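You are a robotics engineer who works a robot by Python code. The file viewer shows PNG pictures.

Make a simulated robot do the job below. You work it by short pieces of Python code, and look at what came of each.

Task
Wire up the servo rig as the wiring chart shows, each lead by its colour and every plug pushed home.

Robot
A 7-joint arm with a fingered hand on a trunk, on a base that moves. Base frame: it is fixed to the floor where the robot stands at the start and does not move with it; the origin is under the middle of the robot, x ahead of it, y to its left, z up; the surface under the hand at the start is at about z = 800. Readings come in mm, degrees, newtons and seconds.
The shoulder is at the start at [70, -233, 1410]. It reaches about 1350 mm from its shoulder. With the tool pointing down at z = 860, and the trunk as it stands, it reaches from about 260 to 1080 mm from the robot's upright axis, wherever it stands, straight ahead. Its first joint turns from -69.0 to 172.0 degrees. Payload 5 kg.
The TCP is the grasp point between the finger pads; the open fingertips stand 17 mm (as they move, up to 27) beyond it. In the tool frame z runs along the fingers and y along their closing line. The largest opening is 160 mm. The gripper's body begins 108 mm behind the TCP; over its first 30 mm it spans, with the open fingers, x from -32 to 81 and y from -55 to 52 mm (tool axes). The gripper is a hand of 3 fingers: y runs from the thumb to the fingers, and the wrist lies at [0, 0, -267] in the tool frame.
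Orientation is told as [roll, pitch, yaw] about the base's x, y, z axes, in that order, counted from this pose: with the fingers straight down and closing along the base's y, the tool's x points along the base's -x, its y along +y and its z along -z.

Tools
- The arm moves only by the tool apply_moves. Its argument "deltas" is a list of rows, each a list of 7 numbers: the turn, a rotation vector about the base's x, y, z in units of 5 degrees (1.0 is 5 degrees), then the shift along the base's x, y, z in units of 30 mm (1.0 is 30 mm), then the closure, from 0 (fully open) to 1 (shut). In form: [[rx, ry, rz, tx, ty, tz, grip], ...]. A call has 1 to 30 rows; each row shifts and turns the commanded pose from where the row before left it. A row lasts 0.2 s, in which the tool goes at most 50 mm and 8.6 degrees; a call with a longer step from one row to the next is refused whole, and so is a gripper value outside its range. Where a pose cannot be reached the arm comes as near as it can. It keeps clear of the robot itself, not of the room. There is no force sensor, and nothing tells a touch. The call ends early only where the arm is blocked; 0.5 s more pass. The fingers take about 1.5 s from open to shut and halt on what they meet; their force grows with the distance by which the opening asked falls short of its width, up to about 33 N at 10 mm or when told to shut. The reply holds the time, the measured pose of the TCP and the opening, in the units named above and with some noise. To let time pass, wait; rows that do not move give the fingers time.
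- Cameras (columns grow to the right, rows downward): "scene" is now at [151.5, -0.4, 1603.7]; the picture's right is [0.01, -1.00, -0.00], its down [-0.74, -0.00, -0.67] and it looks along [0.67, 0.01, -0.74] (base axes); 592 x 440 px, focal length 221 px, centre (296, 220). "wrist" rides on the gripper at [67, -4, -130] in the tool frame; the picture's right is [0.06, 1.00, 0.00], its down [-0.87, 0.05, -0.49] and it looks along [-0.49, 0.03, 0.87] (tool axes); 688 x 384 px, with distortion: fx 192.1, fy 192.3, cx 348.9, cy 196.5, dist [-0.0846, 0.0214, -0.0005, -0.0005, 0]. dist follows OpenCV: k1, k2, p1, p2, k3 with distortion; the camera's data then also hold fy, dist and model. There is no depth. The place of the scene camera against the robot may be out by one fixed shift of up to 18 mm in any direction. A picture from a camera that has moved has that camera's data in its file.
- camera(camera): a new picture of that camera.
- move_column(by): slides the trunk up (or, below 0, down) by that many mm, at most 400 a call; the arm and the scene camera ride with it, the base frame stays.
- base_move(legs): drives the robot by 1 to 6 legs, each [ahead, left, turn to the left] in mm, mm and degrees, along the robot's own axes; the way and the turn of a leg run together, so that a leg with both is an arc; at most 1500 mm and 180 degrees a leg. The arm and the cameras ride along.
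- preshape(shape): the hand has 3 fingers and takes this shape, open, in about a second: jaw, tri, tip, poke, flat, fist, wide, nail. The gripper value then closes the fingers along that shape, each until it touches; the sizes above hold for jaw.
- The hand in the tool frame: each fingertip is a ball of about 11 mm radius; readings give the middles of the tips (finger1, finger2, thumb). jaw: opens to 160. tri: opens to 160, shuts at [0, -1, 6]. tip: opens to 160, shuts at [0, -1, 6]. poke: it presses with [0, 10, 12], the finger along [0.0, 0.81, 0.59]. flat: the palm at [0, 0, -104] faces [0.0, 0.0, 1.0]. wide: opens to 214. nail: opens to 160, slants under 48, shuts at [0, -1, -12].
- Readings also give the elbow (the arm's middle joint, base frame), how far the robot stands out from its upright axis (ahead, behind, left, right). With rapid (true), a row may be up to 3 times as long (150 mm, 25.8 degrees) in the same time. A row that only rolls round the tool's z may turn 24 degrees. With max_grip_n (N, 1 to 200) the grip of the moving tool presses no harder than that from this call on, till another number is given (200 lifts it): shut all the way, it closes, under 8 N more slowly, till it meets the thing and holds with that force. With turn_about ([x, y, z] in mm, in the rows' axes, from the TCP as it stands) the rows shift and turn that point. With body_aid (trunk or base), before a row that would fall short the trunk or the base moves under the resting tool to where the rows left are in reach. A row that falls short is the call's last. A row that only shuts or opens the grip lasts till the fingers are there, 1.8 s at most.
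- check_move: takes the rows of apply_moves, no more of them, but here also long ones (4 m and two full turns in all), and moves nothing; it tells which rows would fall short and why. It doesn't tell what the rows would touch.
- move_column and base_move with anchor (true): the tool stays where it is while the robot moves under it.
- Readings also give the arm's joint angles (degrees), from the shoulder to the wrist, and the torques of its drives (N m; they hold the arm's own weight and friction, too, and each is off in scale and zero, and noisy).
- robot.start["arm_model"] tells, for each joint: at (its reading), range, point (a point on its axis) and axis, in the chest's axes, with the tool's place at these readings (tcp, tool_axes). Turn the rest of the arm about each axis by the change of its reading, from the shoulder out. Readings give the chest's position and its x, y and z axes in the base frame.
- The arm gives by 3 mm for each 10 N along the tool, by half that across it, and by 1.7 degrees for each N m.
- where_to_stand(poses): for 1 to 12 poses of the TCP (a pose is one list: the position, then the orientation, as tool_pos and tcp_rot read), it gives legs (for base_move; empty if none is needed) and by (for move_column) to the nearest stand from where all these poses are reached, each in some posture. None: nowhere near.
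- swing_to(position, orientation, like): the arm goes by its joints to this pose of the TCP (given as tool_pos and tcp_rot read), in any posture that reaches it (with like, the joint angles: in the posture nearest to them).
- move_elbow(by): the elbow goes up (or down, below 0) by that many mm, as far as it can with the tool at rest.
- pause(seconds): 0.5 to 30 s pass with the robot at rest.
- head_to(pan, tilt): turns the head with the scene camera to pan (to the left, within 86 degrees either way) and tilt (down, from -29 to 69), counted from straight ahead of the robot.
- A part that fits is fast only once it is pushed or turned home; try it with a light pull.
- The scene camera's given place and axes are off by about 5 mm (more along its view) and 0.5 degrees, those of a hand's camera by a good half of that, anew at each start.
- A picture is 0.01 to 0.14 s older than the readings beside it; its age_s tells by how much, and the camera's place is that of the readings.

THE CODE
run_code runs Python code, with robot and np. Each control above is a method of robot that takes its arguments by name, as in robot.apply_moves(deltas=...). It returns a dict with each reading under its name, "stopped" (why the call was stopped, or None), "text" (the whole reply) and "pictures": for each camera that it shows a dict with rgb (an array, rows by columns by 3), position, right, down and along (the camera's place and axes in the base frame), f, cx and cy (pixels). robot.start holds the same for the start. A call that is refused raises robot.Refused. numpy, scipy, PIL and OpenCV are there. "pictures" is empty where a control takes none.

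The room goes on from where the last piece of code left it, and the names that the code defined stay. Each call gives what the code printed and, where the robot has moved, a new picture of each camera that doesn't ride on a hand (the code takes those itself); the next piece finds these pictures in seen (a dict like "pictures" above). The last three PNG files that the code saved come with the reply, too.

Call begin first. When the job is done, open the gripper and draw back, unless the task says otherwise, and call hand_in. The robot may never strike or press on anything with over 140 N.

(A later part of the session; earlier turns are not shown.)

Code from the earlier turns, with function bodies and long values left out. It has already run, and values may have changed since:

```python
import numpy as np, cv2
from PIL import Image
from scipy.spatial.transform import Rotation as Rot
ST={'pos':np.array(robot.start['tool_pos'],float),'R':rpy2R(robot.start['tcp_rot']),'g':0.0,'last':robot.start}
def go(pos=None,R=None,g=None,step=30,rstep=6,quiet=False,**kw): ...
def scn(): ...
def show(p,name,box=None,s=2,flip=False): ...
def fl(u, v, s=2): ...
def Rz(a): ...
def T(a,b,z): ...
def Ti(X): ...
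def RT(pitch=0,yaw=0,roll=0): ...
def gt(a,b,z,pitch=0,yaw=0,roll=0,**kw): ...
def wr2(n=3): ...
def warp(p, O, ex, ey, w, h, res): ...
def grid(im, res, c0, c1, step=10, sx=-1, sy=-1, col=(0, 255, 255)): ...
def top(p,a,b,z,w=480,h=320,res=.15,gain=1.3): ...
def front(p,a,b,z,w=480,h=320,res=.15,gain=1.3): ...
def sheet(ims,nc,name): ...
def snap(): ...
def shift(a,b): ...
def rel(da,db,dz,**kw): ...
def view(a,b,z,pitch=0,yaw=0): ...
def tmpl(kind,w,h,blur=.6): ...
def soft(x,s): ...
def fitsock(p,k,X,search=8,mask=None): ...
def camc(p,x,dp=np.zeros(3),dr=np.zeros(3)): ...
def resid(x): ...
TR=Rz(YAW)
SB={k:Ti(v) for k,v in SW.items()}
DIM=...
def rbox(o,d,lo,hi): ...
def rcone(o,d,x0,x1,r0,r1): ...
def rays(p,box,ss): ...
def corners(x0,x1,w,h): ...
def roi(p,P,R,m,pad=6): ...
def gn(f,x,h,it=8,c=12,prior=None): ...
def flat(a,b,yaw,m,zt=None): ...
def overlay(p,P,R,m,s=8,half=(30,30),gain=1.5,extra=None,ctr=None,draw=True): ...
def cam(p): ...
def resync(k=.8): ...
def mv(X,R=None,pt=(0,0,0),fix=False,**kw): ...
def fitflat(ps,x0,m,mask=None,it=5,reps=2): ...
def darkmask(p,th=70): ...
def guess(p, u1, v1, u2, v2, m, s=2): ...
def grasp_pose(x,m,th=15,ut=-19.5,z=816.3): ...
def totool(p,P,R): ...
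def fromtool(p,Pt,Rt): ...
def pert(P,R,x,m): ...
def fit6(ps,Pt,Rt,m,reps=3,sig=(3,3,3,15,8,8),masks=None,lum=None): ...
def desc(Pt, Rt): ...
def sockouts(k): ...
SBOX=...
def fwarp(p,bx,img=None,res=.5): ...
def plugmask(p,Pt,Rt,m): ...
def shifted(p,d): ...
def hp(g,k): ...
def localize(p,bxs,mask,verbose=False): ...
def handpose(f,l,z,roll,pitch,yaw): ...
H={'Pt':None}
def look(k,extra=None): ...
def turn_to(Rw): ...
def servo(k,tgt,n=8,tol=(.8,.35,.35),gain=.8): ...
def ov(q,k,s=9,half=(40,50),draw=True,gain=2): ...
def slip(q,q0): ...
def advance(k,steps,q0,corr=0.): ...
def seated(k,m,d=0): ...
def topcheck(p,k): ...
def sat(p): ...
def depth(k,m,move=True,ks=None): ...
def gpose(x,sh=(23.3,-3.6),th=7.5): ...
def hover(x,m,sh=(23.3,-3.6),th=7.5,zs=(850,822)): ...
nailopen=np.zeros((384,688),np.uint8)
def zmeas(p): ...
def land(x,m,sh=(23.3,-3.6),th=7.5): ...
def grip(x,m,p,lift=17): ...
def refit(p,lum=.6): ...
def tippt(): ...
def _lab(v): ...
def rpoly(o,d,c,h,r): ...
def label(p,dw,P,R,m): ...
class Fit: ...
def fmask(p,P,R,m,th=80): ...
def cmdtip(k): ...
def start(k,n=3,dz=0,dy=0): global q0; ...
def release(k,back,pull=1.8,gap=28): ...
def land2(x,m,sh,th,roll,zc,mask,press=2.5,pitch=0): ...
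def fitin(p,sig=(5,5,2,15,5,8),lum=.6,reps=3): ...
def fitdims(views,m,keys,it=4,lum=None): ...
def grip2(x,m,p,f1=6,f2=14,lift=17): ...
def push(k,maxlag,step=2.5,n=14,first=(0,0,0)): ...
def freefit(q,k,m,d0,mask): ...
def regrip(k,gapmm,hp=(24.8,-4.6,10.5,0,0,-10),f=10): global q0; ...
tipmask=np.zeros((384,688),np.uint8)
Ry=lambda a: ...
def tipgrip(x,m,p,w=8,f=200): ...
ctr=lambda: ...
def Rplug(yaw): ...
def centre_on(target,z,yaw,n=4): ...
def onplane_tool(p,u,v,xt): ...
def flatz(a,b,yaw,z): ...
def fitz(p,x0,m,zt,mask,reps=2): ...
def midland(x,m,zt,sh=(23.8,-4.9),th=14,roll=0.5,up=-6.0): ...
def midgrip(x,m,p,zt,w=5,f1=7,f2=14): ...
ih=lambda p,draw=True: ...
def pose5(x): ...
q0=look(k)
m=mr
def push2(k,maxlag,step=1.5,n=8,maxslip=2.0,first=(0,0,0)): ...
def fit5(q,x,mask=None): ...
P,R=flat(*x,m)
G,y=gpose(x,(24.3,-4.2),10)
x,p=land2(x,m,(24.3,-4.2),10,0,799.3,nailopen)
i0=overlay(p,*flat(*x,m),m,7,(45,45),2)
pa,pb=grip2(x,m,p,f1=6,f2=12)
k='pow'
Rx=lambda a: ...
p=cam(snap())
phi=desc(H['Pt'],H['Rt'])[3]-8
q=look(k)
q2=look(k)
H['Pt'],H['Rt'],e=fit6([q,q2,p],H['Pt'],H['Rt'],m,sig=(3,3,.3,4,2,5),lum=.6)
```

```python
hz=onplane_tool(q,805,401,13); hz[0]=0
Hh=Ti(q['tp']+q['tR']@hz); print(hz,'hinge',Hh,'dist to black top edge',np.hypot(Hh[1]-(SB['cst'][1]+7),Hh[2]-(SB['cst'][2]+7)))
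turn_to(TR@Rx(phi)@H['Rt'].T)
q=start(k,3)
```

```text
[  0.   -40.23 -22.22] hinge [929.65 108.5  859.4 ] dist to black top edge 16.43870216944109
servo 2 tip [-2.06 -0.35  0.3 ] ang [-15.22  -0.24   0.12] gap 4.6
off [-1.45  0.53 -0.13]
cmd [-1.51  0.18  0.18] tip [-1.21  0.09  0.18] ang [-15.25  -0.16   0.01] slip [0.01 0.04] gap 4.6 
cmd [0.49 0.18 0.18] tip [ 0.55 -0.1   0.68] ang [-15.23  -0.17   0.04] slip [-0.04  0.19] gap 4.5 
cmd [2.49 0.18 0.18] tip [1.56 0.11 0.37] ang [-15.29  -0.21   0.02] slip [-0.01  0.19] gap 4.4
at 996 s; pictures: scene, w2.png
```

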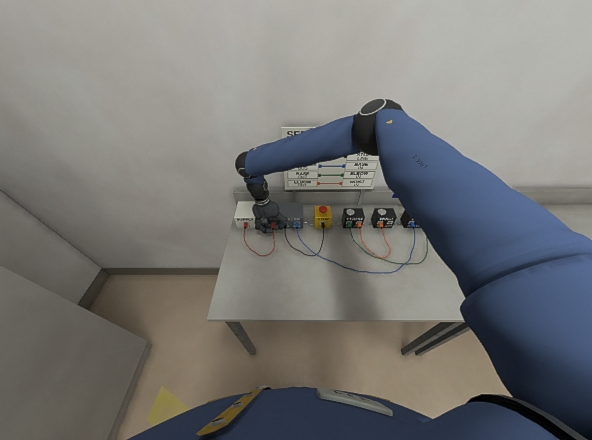

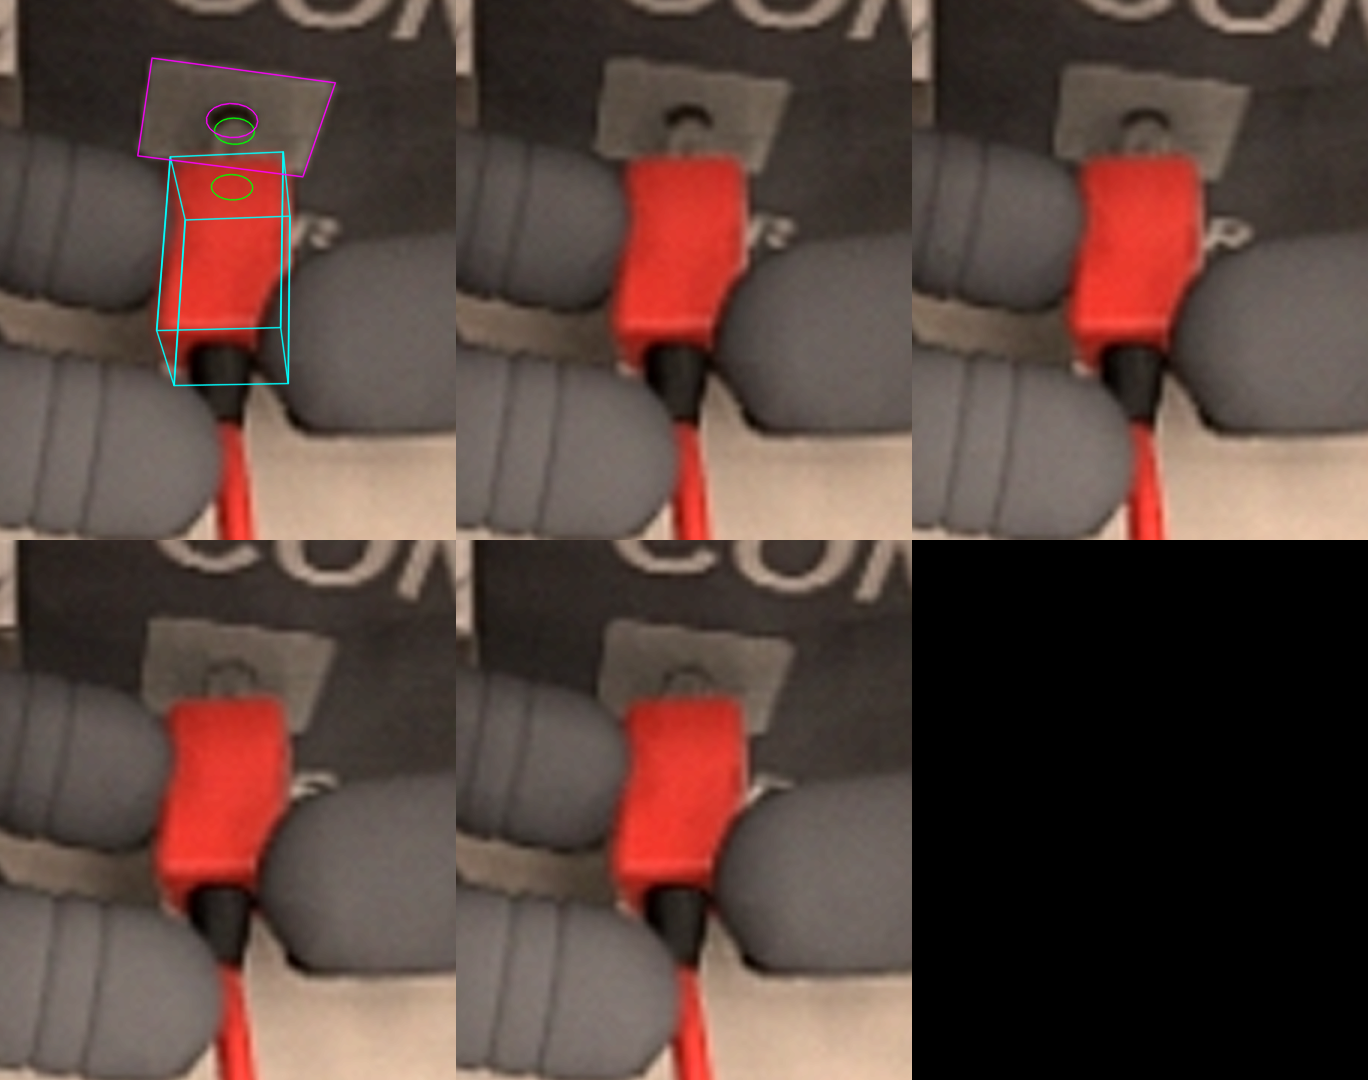

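```python
q,lag=push2(k,5.2,n=9)
show(q,'w1.png',flip=True)
```

```text
cmd [3.99 0.18 0.18] tip [2.65 0.43 0.36] ang [-15.29  -0.32   0.09] slip [0.05 0.38] gap 4.4 
   lag 2.8 meas [ 2.31 -1.4   0.6 ]
cmd [5.49 0.18 0.18] tip [ 3.72 -0.01 -0.26] ang [-15.18  -0.27   0.13] slip [0.04 0.56] gap 4.4 
   lag 3.2 meas [ 3.39 -0.3   0.  ]
cmd [6.99 0.18 0.18] tip [ 4.8   0.17 -0.12] ang [-15.23  -0.16   0.08] slip [0.12 0.83] gap 4.4 
   lag 3.6 meas [ 3.7  -0.25 -0.5 ]
cmd [8.49 0.18 0.18] tip [6.39 0.06 0.01] ang [-15.22  -0.2    0.08] slip [0.11 0.62] gap 4.2 
   lag 3.5 meas [ 7.21 -1.12  0.8 ]
cmd [9.99 0.18 0.18] tip [ 7.94  0.33 -0.74] ang [-15.23  -0.12   0.05] slip [0.12 0.74] gap 4.2 
   lag 3.5 meas [7.64 0.33 0.  ]
cmd [11.49  0.18  0.18] tip [ 8.24  0.14 -0.41] ang [-15.27  -0.21   0.05] slip [0.16 0.82] gap 4.2 
   lag 4.7 meas [ 7.89 -0.01 -1.2 ]
cmd [12.99  0.18  0.18] tip [ 8.36  0.11 -0.4 ] ang [-15.27  -0.19   0.08] slip [0.24 0.89] gap 4.3 
   lag 6.1 meas [ 8.07 -0.14 -1.2 ]
lag 6.080361957725586 [87.84, 7.78, 10.27, -10.52, 1.41, -4.16, -0.43] [[14.9, 6.7, -10.8], [-15.0, 14.8, -11.6], [0.1, -16.8, -12.6]]
at 999 s; pictures: scene, w2.png, w1.png
```

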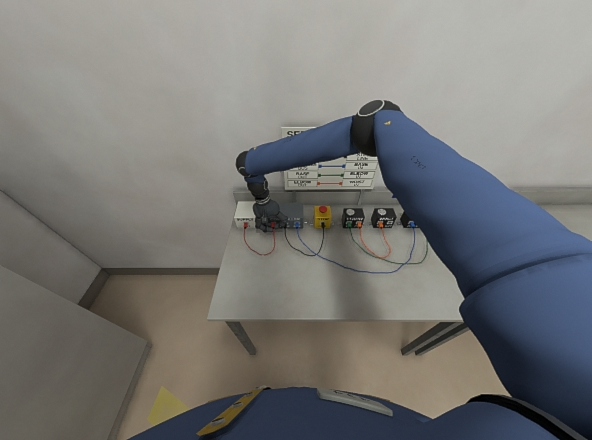

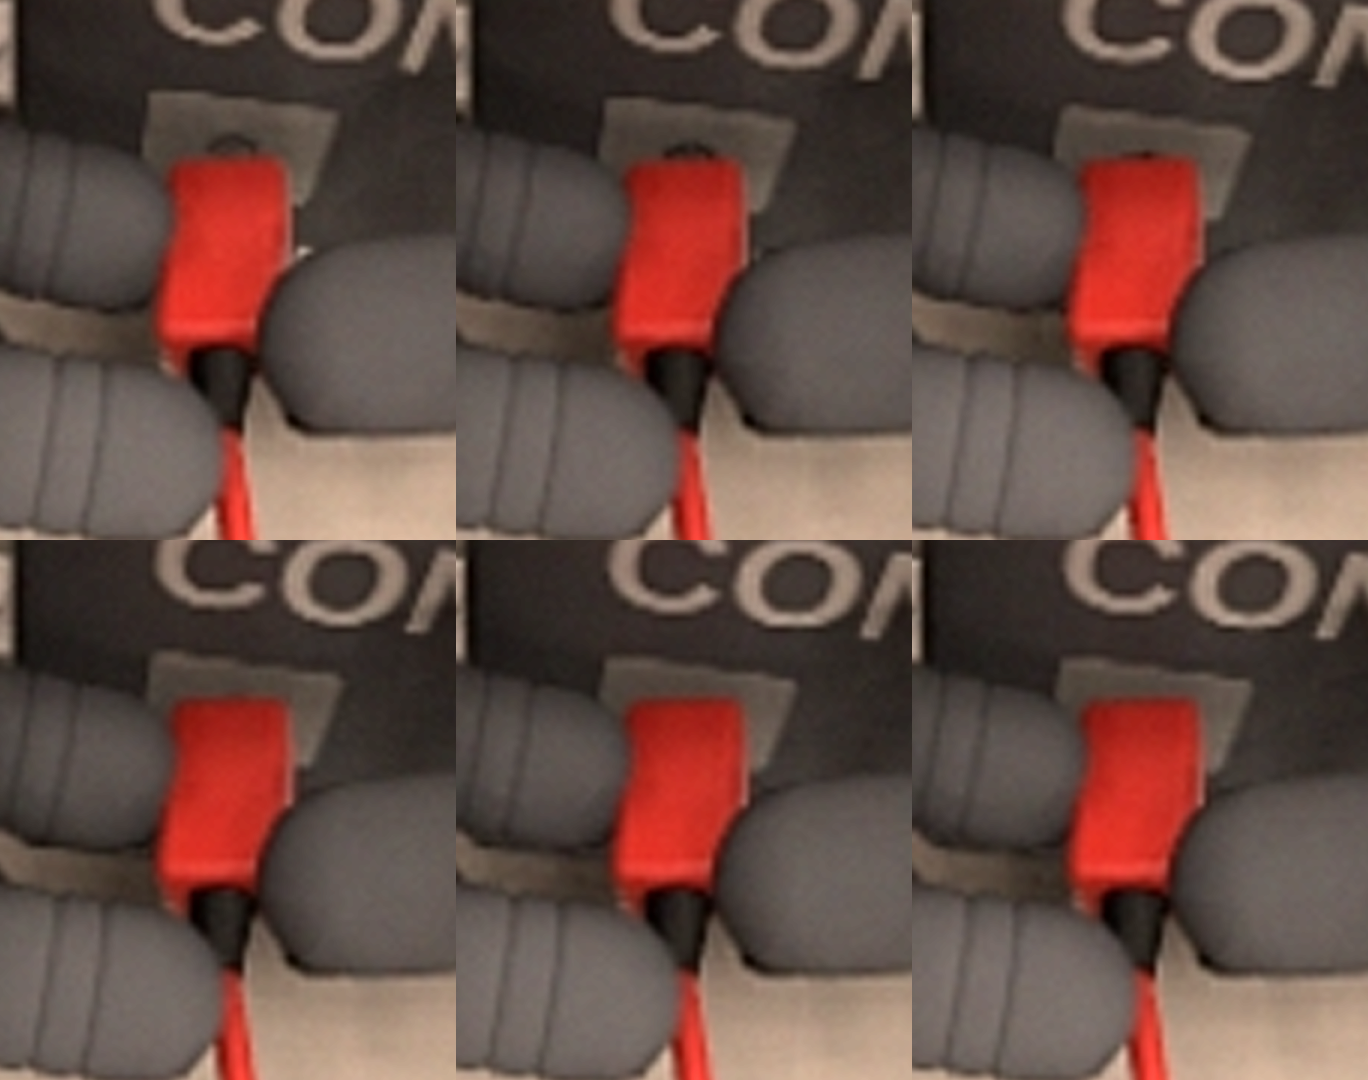

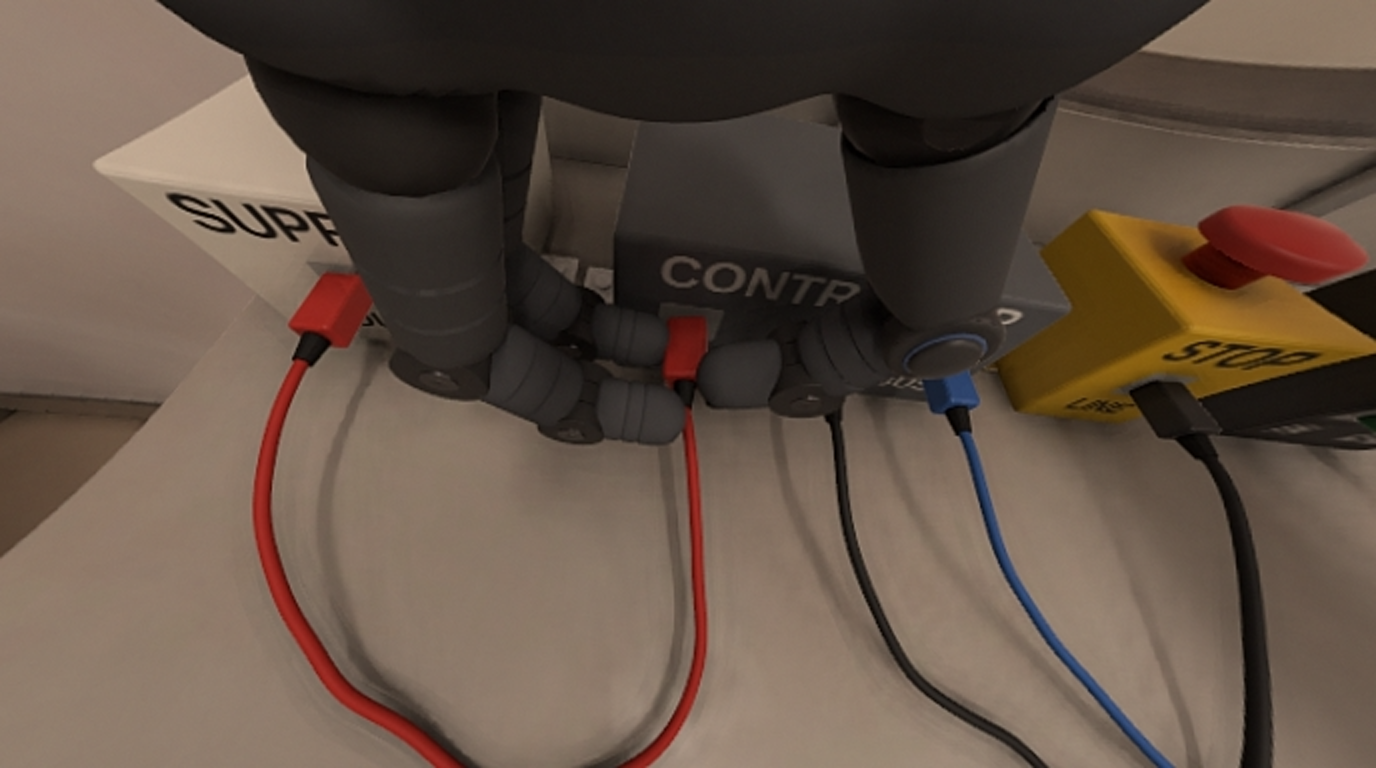

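```python
advance(k,[[-4.3,0,0]],q0)
go(g=1-19/160,quiet=True); rel(-3,1,6,quiet=True,step=3); rel(-6,2,70,quiet=True,step=15)
mv([930,SB[k][1],960],RT(0,0))
r=robot.preshape(shape='tip'); ST['g']=0; ST['last']=r; nailmask=tipmask
go(g=1-24/160,max_grip_n=200,quiet=True)
mv([955,SB[k][1]-3,885],RT(0,10),step=15,fix=True)
q=look(k)
def pose6(x): return T(*(SB[k]+[x[0],x[3],x[4]])),TR@Rot.from_euler('xyz',[x[5],x[1],x[2]],degrees=True).as_matrix()
def fitS(q,x,mask=None):
    x=np.array(x,float); mm=dict(m,Ln=.01)
    for rep in range(3):
        F=Fit(q,*pose6(x),mm,nailmask if mask is None else mask,lum=.6); x,e=gn(lambda x:F.res(*pose6(x),mm),x,[.25,1,.8,.25,.25,1.5],it=6,prior=(np.array([x[0],0,0,0,0,x[5]]),[4,3,5,.4,.4,10]))
    return x,e
xs,e=fitS(q,[-1.5,0,0,0,0,-14]); print(xs,e)
sheet([overlay(q,*pose6(xs),m,9,(35,40),2,sockouts(k)),overlay(q,*pose6(xs),m,9,(35,40),2,draw=False)],2,'w2.png'); show(q,'w1.png',flip=True)
```

```text
cmd [8.69 0.18 0.18] tip [ 8.2  -0.37  0.18] ang [-15.3   -0.21   0.08] slip [0.29 0.44] gap 4.3 
pt [932.24 142.35 960.6 ] rot [-0.1  -0.1  -0.26] gap 18.8 q [95.2, 6.7, -111.9, 85.3, -69.3, 6.4, 79.5] 
pt [955.86 142.49 885.3 ] rot [-0.    0.2   9.94] gap 24.3 q [90.8, 4.5, -115.7, 78.1, -65.0, 5.7, 65.1] 
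[ -1.27  -0.     0.81  -0.01   0.   -15.41] 0.977477795689936
at 1012 s; pictures: scene, w2.png, w1.png
```

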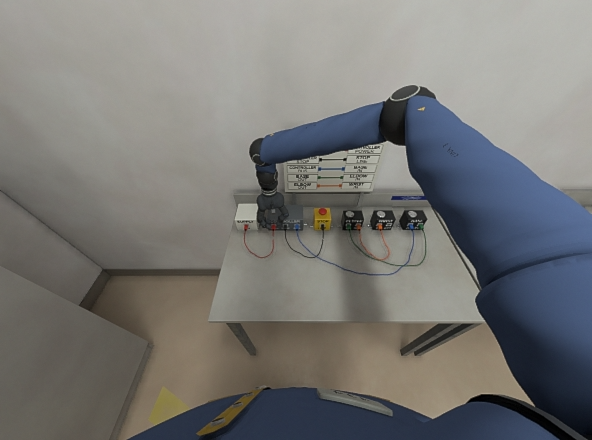

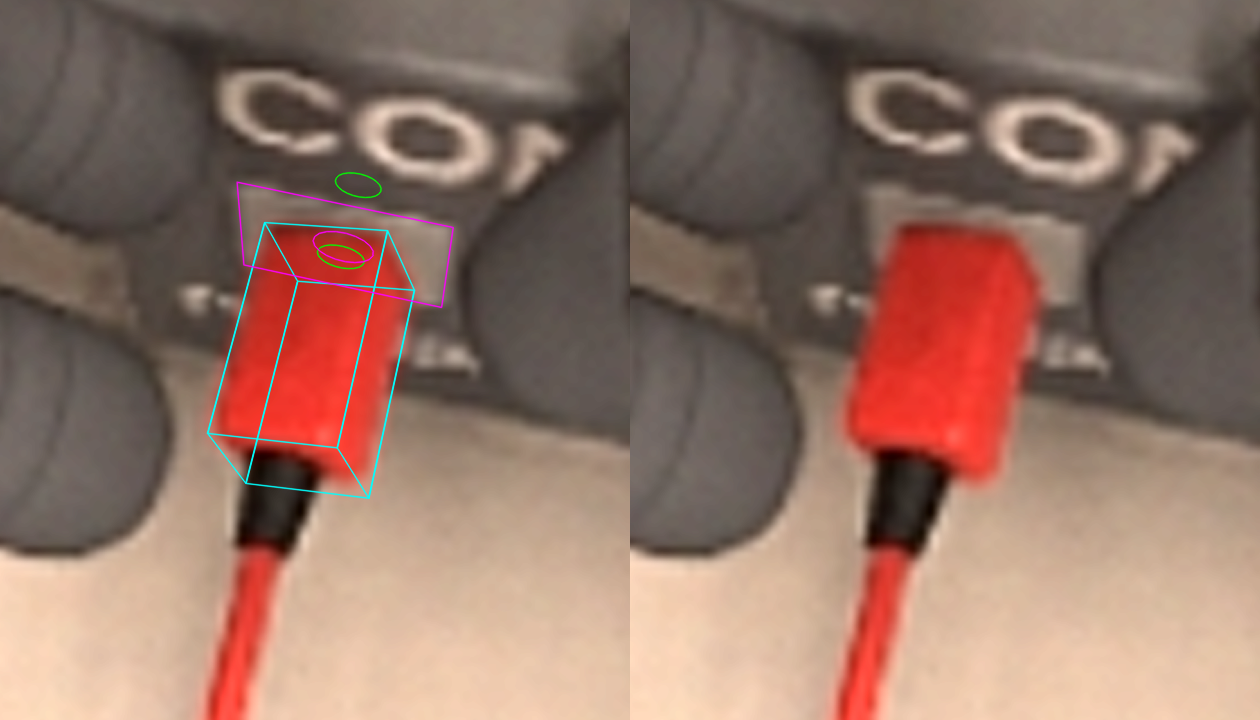

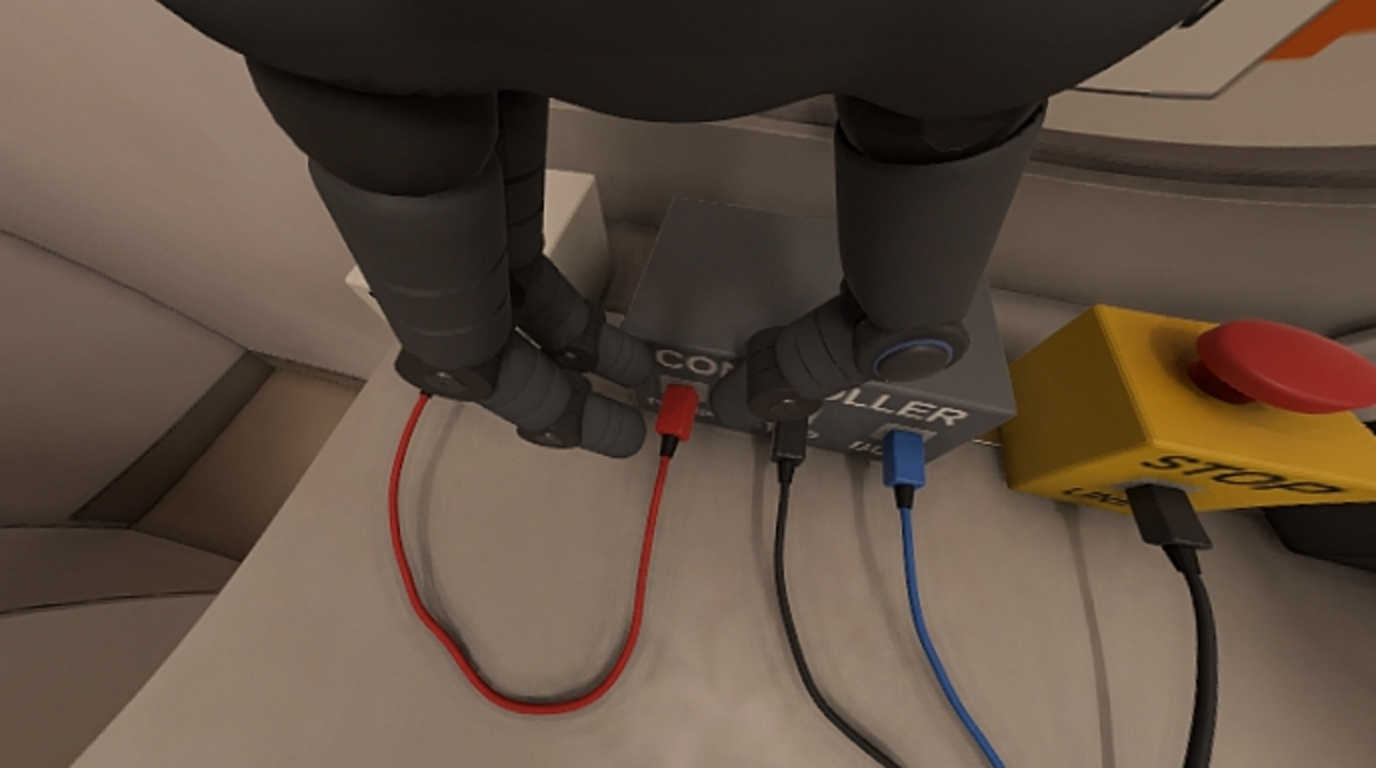

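```python
H['Pt'],H['Rt']=handpose(25.6,-3.7,-5.6,0,0,-11); Ln=m['Ln']; phi=-15
Rw=TR@Rx(phi)@H['Rt'].T
mv(SB[k]+[Ln-5,9,35],Rw,tippt(),step=8,rstep=3)
mv(SB[k]+[Ln-2.5,3,12],Rw,tippt(),step=6,rstep=3)
mv(SB[k]+[Ln-1.3,0,0],Rw,tippt(),step=4,rstep=3)
q=servo(k,[Ln-1.3,0,0],tol=(.7,.45,.5)); ST['off']=cmdtip(k)-q['tip']; i0=ov(q,k,6,(38,45))
go(g=1-4/160,max_grip_n=18,quiet=True); r=robot.pause(seconds=1); ST['last']=r; q0=look(k); print(r['finger_gap'],r['fingertips'],q0['tip'],ST['off'])
xs,e=fitS(q0,xs); print(xs,e)
ims=[i0]
for i in range(5):
    q,im=advance(k,[[1.5,0,0]],q0); ims+=im
    lag=(cmdtip(k)-ST['off']-q['tip']); xs,e=fitS(q,xs); print('  lag',lag,'plug',xs,e)
    if lag[0]>6 or abs(slip(q,q0)[1])>2: break
sheet(ims,3,'w2.png')
```

```text
pt [982.37 153.14 874.52] rot [-14.4    3.    10.84] gap 24.3 q [91.1, -6.9, -120.6, 68.5, -75.9, 8.3, 64.8] 
pt [984.18 148.   852.07] rot [-14.6    2.8   11.04] gap 24.3 q [90.0, -7.7, -123.9, 67.2, -72.8, 8.9, 64.9] 
pt [985.93 143.77 839.07] rot [-14.6    2.8   11.04] gap 24.3 q [89.1, -7.7, -124.3, 66.3, -72.3, 8.5, 64.4] 
servo 2 tip [8.26 0.23 0.24] ang [-14.7   -0.07   0.17] gap 24.3
8.1 [[15.3, 14.2, 5.2], [-14.5, 15.7, 6.2], [0.4, -14.3, 4.9]] [ 8.25 -0.18  0.35] [-0.51 -0.05  1.07]
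[ -0.74  -0.29  -0.49  -0.08   0.02 -15.51] 1.5338967070999103
cmd [9.25 0.17 1.31] tip [8.4  0.04 0.19] ang [-14.72  -0.02   0.15] slip [0.21 0.14] gap 8.3 
  lag [1.36 0.19 0.05] plug [ -0.76  -0.25  -0.73  -0.07   0.01 -15.55] 1.5294986806144257
cmd [10.75  0.17  1.31] tip [8.45 0.22 0.  ] ang [-14.78   0.16   0.24] slip [0.15 0.19] gap 7.7 
  lag [2.81 0.01 0.23] plug [ -0.91  -0.22  -0.47  -0.04   0.01 -17.05] 1.531312276724419
cmd [12.25  0.17  1.31] tip [8.7  0.1  0.34] ang [-14.75   0.22   0.28] slip [-0.08  0.32] gap 7.6 
  lag [ 4.06  0.13 -0.11] plug [ -0.82   0.01  -0.92  -0.06   0.02 -15.6 ] 1.5589449701994857
cmd [13.75  0.17  1.31] tip [ 9.05 -0.19 -0.03] ang [-14.71   0.35   0.23] slip [-0.14  0.42] gap 8.1 
  lag [5.21 0.41 0.26] plug [ -0.71   0.02  -0.96  -0.03   0.01 -15.71] 1.6574692529004937
cmd [15.25  0.17  1.31] tip [ 9.17 -0.28 -0.13] ang [-14.72   0.41   0.23] slip [-0.24  0.47] gap 8.1 
  lag [6.59 0.5  0.37] plug [ -0.73  -0.02  -0.47  -0.01   0.02 -16.02] 1.5326327022654487
at 1022 s; pictures: scene, w2.png
```

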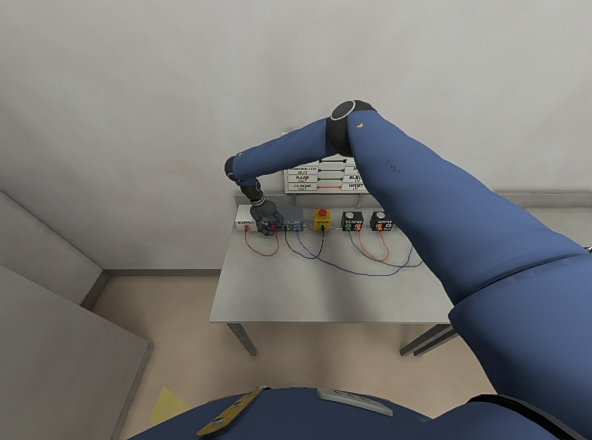

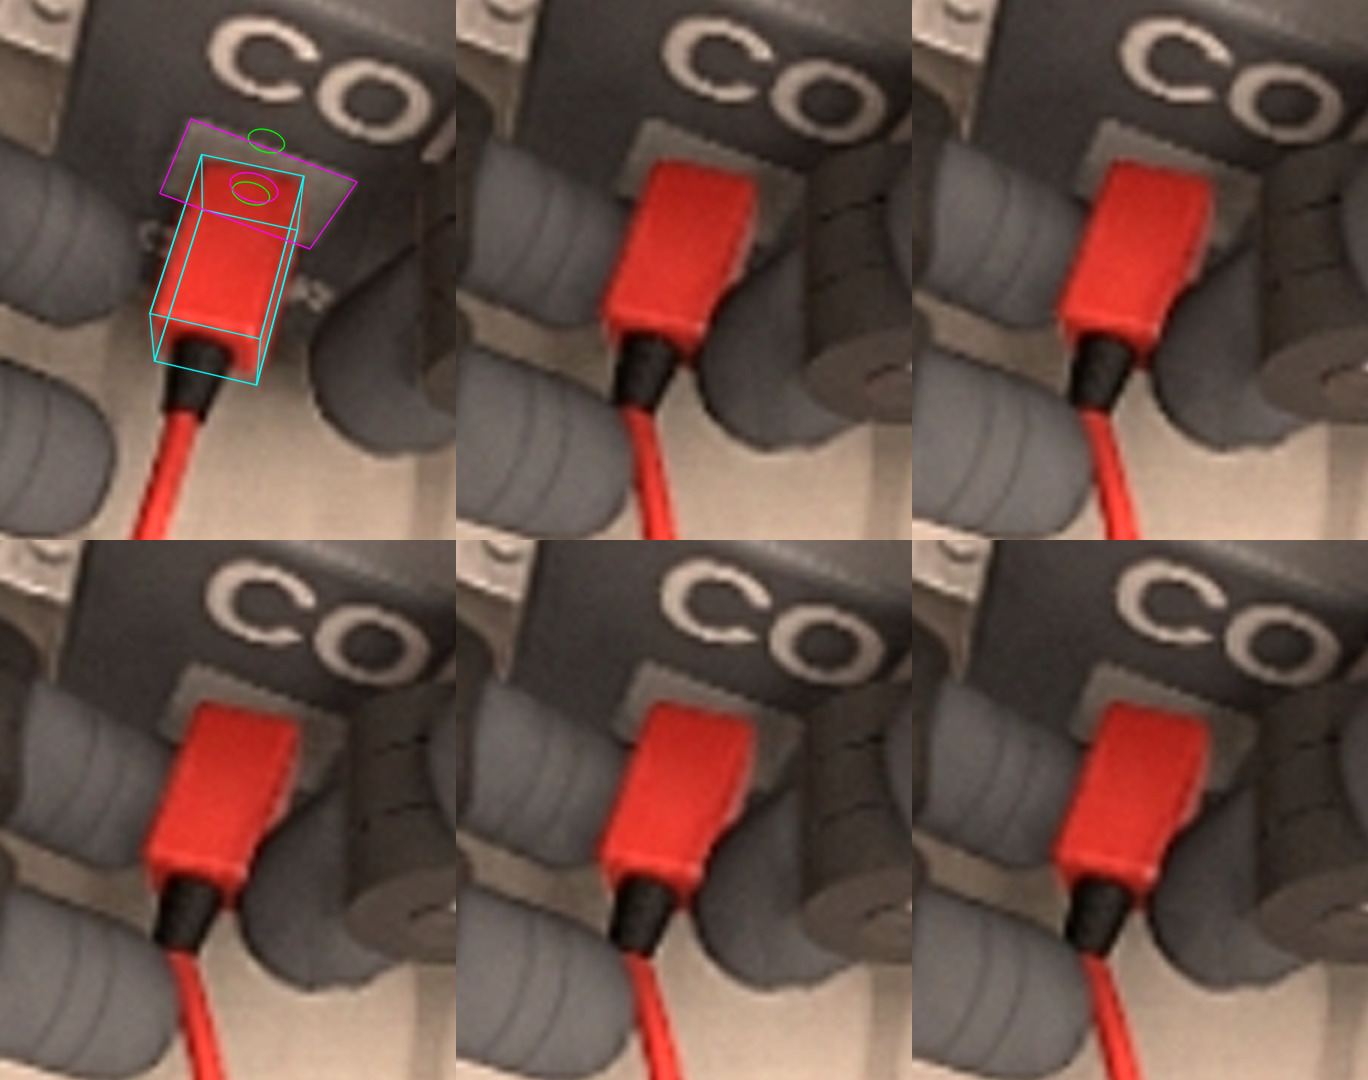

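```python
advance(k,[[-4,0,0]],q0); ims=[]
for ph in (-11,-7.5,-4,0):
    turn_to(TR@Rx(ph)@H['Rt'].T); q=look(k); x0=xs.copy(); x0[5]=(xs[5]+ph)/2; xs,e=fitS(q,x0); ims.append(ov(q,k,6,(38,45),draw=False))
    print(ph,'hand',q['tip'],q['ang'],'plug',xs,e,'slip',slip(q,q0),ST['last']['fingertips'])
    if xs[5]<ph-3.5: break
sheet(ims,2,'w2.png')
```

```text
cmd [11.25  0.17  1.31] tip [ 9.03 -0.08  0.06] ang [-14.75   0.3    0.19] slip [-0.19  0.36] gap 8.2 
-11 hand [ 8.98 -0.88  0.43] [-11.33   0.25   0.15] plug [ -0.45  -0.57   0.5   -0.12   0.02 -15.  ] 1.6247905771922682 slip [-0.49  0.35] [[15.3, 14.7, 5.9], [-14.9, 15.8, 6.4], [0.2, -12.6, 3.3]]
at 1024 s; pictures: scene, w2.png
```

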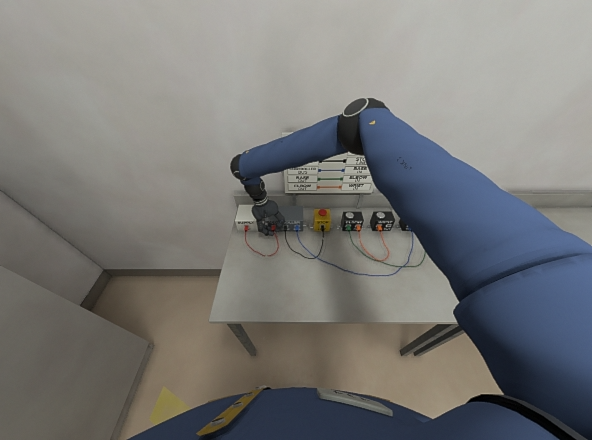

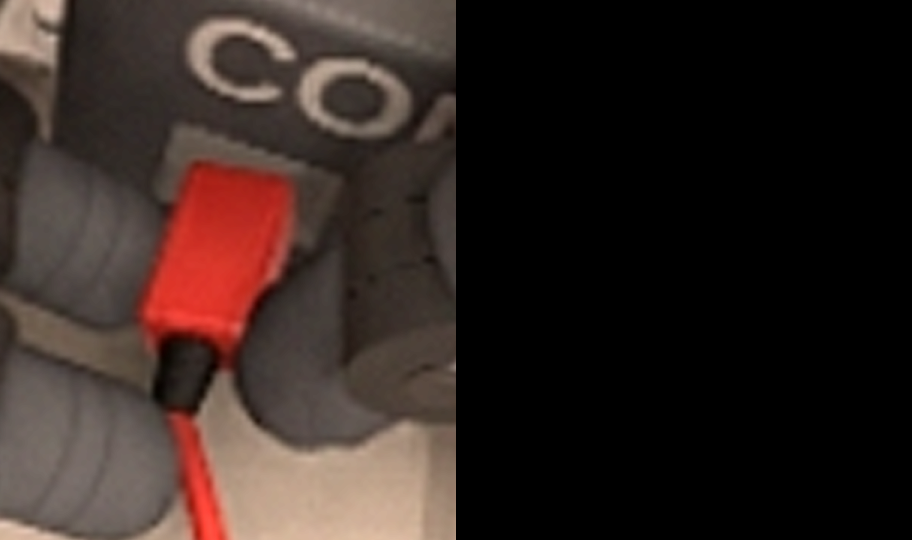

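```python
turn_to(TR@Rx(-15)@H['Rt'].T); ims=[]
for d in (-2.5,-2.5,2.5,4.5,-3.5):
    q,im=advance(k,[[d,0,0]],q0); ims+=im
    lag=(cmdtip(k)-ST['off']-q['tip']); xs,e=fitS(q,xs); print('  lag',lag,'plug',xs,e)
go(g=1-22/160,max_grip_n=200,quiet=True); rel(-3,1.5,6,quiet=True,step=3); rel(-6,12,60,quiet=True,step=12)
go(g=1-27/160,quiet=True)
mv([975,SB[k][1]-3,925],RT(0,0))
p=cam(snap()); q=localize(p,SBOX[k],tipmask|plugmask(p,*totool(p,*seated(k,m)),m))
xs,e=fitS(q,xs); print(xs,e)
sheet(ims,3,'w1.png')
sheet([overlay(q,*pose6(xs),m,10,(24,30),2,sockouts(k)),overlay(q,*pose6(xs),m,10,(24,30),2,draw=False)],2,'w2.png'); show(q,'w3.png',flip=True)
```

```text
cmd [8.75 0.17 1.31] tip [ 8.61 -0.3   0.59] ang [-14.82   0.05   0.17] slip [-0.15  0.03] gap 8.2 
  lag [ 0.66  0.53 -0.35] plug [ -0.64  -0.19  -0.39  -0.03   0.01 -15.98] 1.5879122460326955
cmd [6.25 0.17 1.31] tip [ 8.08 -0.18  0.89] ang [-14.74  -0.04   0.11] slip [0.23 0.08] gap 7.4 
  lag [-1.32  0.41 -0.65] plug [ -0.64  -0.23  -0.16  -0.1    0.01 -16.48] 1.6558736497612416
cmd [8.75 0.17 1.31] tip [8.26 0.08 0.89] ang [-14.75   0.04   0.17] slip [0.3  0.14] gap 7.4 
  lag [ 1.    0.15 -0.66] plug [ -0.58  -0.18  -0.29  -0.06   0.01 -15.26] 1.6980245468587853
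cmd [13.25  0.17  1.31] tip [9.12 0.46 0.72] ang [-14.8    0.31   0.14] slip [0.33 0.97] gap 6.9 
  lag [ 4.64 -0.24 -0.48] plug [ -0.66  -0.09  -0.72  -0.02   0.01 -15.91] 1.6814924160532734
cmd [9.75 0.17 1.31] tip [8.73 0.04 0.6 ] ang [-14.78   0.14   0.2 ] slip [0.21 0.57] gap 6.9 
  lag [ 1.53  0.19 -0.36] plug [ -0.67  -0.19  -0.6   -0.04   0.01 -14.76] 1.5146837816272234
pt [975.42 140.05 925.2 ] rot [0.   0.1  0.14] gap 27.5 q [91.5, 3.9, -115.8, 75.4, -65.5, 7.5, 73.0] 
[ -0.57  -1.25  -0.81  -0.05  -0.04 -13.29] 3.512012560516017
at 1034 s; pictures: scene, w1.png, w2.png, w3.png
```

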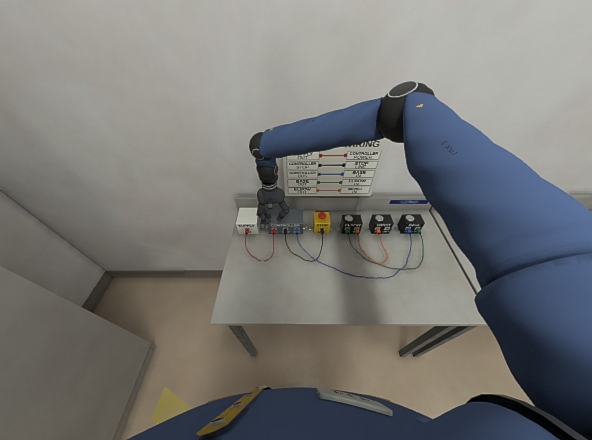

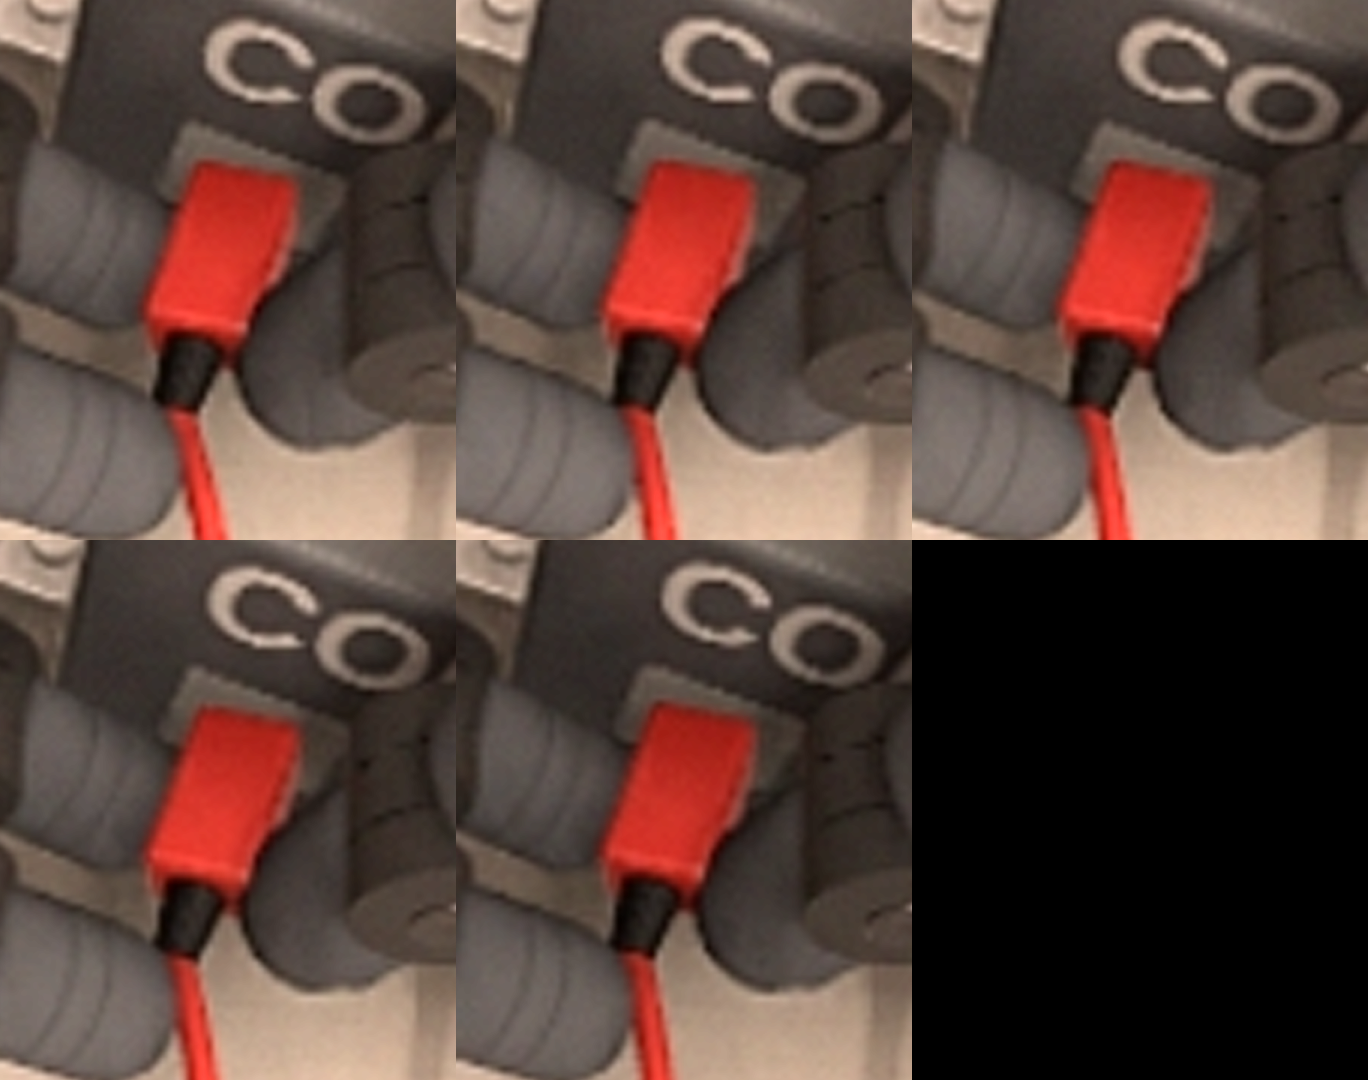

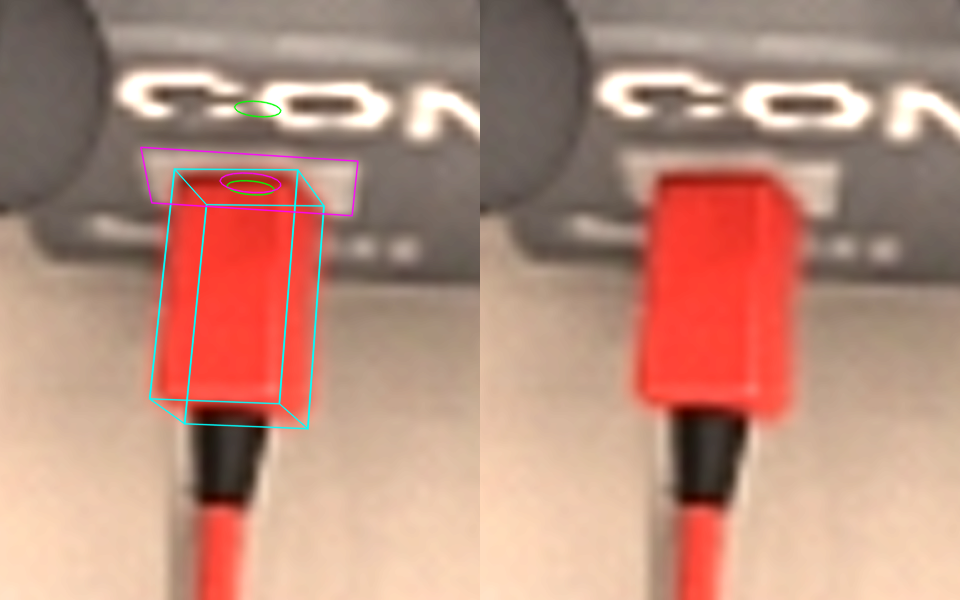

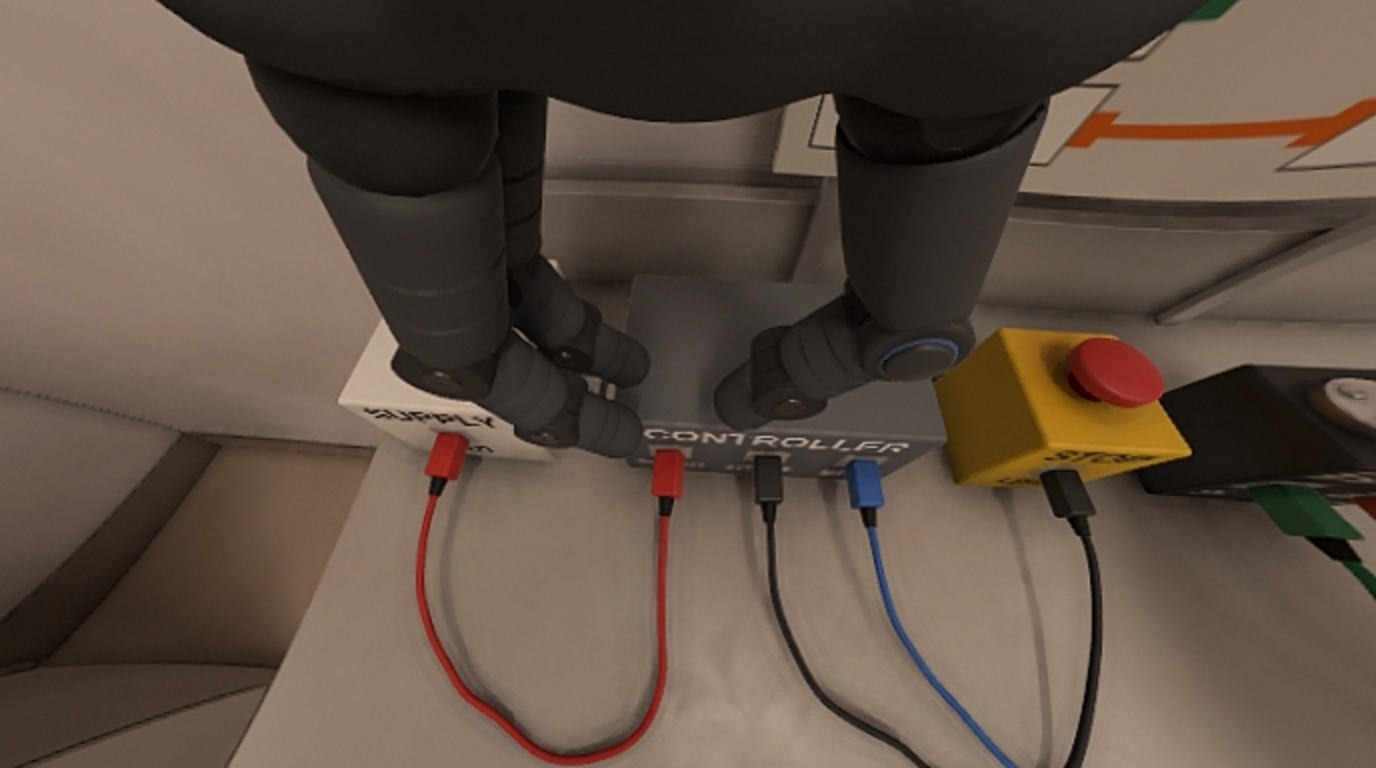

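```python
col=dict(sup='r',pow='r',cst='k',bus='b',stop='k',ein='g',eout='o',win='o',bin='b',bout='g')
ims=[]; res={}
for kk,c in col.items():
    mm_=DIM[c]; z=955 if kk=='stop' else 928
    if kk in('stop','ein'): mv([960,Ti(ST['pos'])[1],955],RT(0,0),step=20); mv([960,SB[kk][1]-3,955],RT(0,0),step=25)
    mv([975,SB[kk][1]-3,z],RT(0,0),step=20)
    q,i1,i2=depth(kk,mm_,move=False)
    im=cv2.resize(i2,None,fx=.6,fy=.6,interpolation=cv2.INTER_AREA); cv2.putText(im,kk,(5,350),cv2.FONT_HERSHEY_SIMPLEX,.9,(0,0,0),2); ims.append(im)
sheet(ims,5,'w2.png')
```

```text
pt [975.15 271.57 927.  ] rot [-0.1   0.2   0.14] gap 27.5 q [89.1, -9.0, -113.9, 61.0, -68.6, 10.4, 72.3] 
sup shoulder [-0.2   0.13  0.25] 2.7286525652449427
pt [975.8  143.02 926.5 ] rot [0.1  0.   0.24] gap 27.5 q [91.6, 4.4, -113.9, 75.9, -67.1, 6.8, 72.7] 
pow shoulder [-1.04  0.1  -0.7 ] 3.484216658993574
pt [977.62  85.81 926.  ] rot [0.1  0.1  0.24] gap 27.5 q [91.8, 9.7, -114.0, 79.8, -66.9, 5.6, 71.0] 
cst shoulder [-0.61  0.15  0.95] 7.015026471453183
pt [976.37  29.69 925.7 ] rot [0.1  0.1  0.24] gap 27.5 q [92.1, 14.8, -114.2, 83.2, -66.7, 4.5, 69.1] 
bus shoulder [-0.59  1.02 -0.14] 2.4924393550023844
pt [960.34  29.54 953.1 ] rot [0.   0.1  0.14] gap 27.5 q [93.6, 16.0, -112.8, 86.9, -68.4, 4.4, 71.2] 
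pt [959.15 -89.69 952.9 ] rot [0.1  0.   0.24] gap 27.5 q [95.1, 26.6, -114.5, 92.1, -67.7, 3.5, 65.5] 
pt [974.9  -89.39 952.6 ] rot [-0.2   0.3   0.24] gap 27.5 q [94.9, 25.8, -114.4, 89.6, -67.9, 4.5, 63.9] 
stop shoulder [-0.13  0.2   0.61] 6.763489930295715
pt [959.13 -89.18 955.  ] rot [-0.1   0.    0.14] gap 27.5 q [95.0, 26.7, -114.1, 92.2, -68.1, 3.2, 65.5] 
pt [ 958.5  -211.85  954.8 ] rot [0.2  0.   0.34] gap 27.5 q [97.3, 36.5, -116.4, 94.3, -67.5, 3.9, 57.5] 
pt [ 973.75 -212.78  926.8 ] rot [-0.1   0.2   0.24] gap 27.5 q [95.1, 35.1, -116.7, 90.5, -66.3, 3.7, 55.4] 
ein shoulder [-0.3   0.03 -0.24] 3.94255132952525
pt [ 975.3  -257.81  925.3 ] rot [0.   0.1  0.24] gap 27.5 q [95.2, 38.5, -117.1, 90.3, -66.2, 3.7, 51.8] 
eout shoulder [-0.18  0.29  0.37] 3.6727760638235973
pt [ 973.82 -355.62  927.5 ] rot [-0.1   0.1   0.14] gap 27.5 q [95.6, 45.0, -117.6, 88.1, -66.5, 4.4, 43.3] 
win shoulder [-0.75  0.46 -0.28] 4.5766186406299
pt [ 974.31 -500.85  927.1 ] rot [-0.1   0.1   0.14] gap 27.5 q [95.6, 52.3, -118.3, 80.8, -66.9, 6.7, 29.2] 
bin shoulder [-0.85  0.38 -0.84] 3.9931155761507204
pt [ 973.02 -546.52  926.  ] rot [-0.1   0.1   0.24] gap 27.5 q [96.3, 54.2, -118.6, 78.1, -67.6, 8.0, 24.8] 
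bout shoulder [-0.61 -1.02  1.99] 3.6577660652694206
at 1051 s; pictures: scene, w2.png
```

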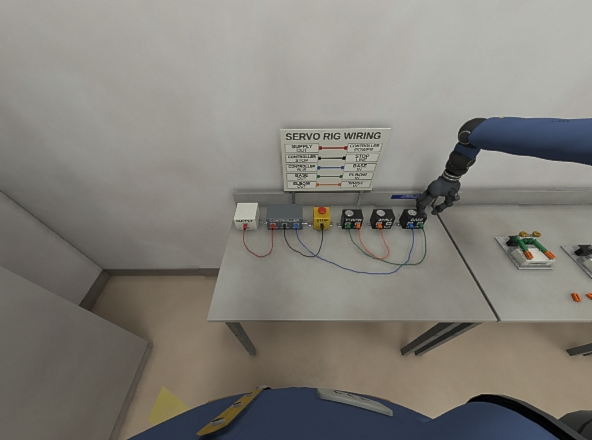

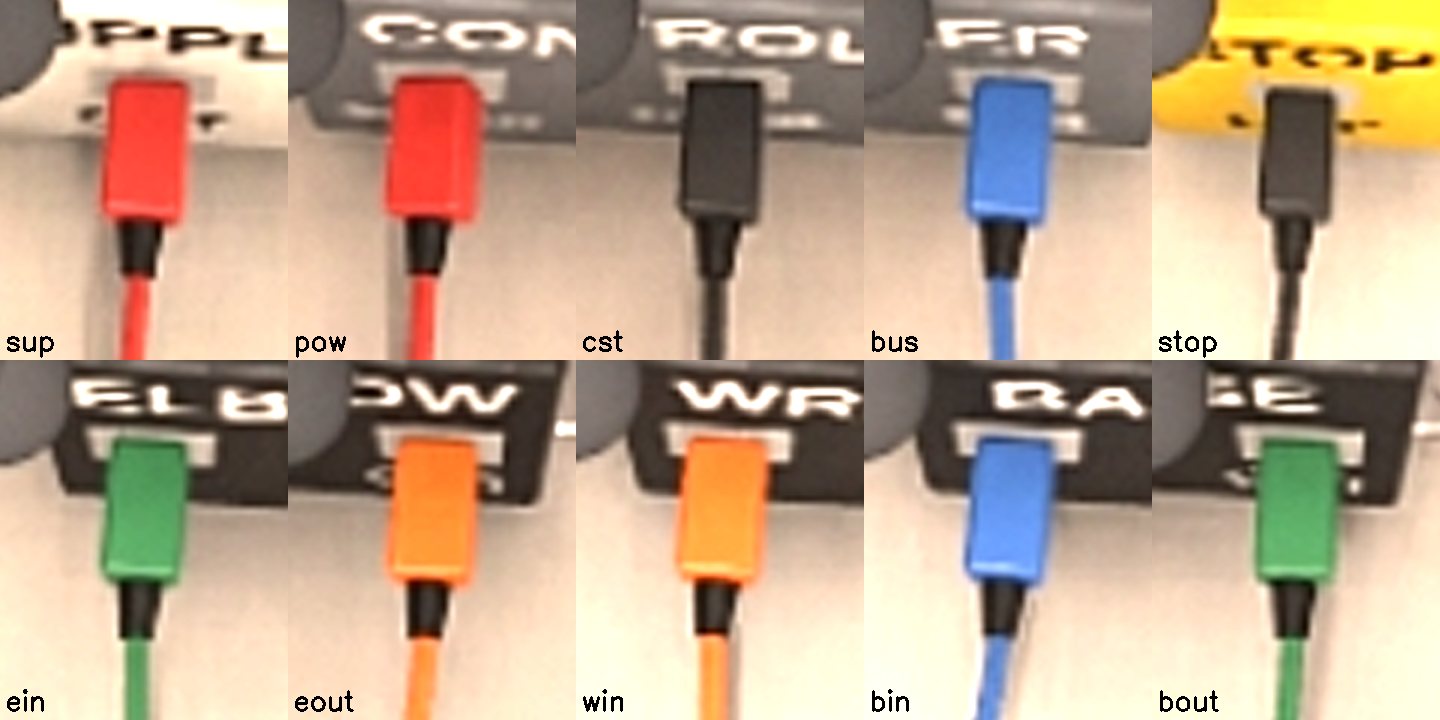

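```python
mv([860,-500,1000],RT(0,0),step=25)
mv([700,-480,1050],RT(0,0),step=25)
r=robot.preshape(shape='jaw'); ST['g']=0; ST['last']=r
r=robot.pause(seconds=3); print(r['finger_gap'])
s=robot.camera(camera='scene')['pictures']['scene']
im=s['rgb'][115:300,215:450]; Image.fromarray(cv2.resize(im,None,fx=6,fy=6,interpolation=cv2.INTER_CUBIC)).save('w1.png')
```

```text
pt [ 859.31 -501.65  999.5 ] rot [-0.1  -0.1   0.04] gap 27.5 q [103.7, 64.8, -115.7, 101.2, -76.0, 2.7, 35.7] 
pt [ 700.51 -481.42 1049.8 ] rot [ 0.   -0.1   0.04] gap 27.5 q [117.1, 77.7, -119.9, 124.3, -84.1, 2.3, 45.5] 
158.9
at 1059 s; pictures: scene, w1.png
```

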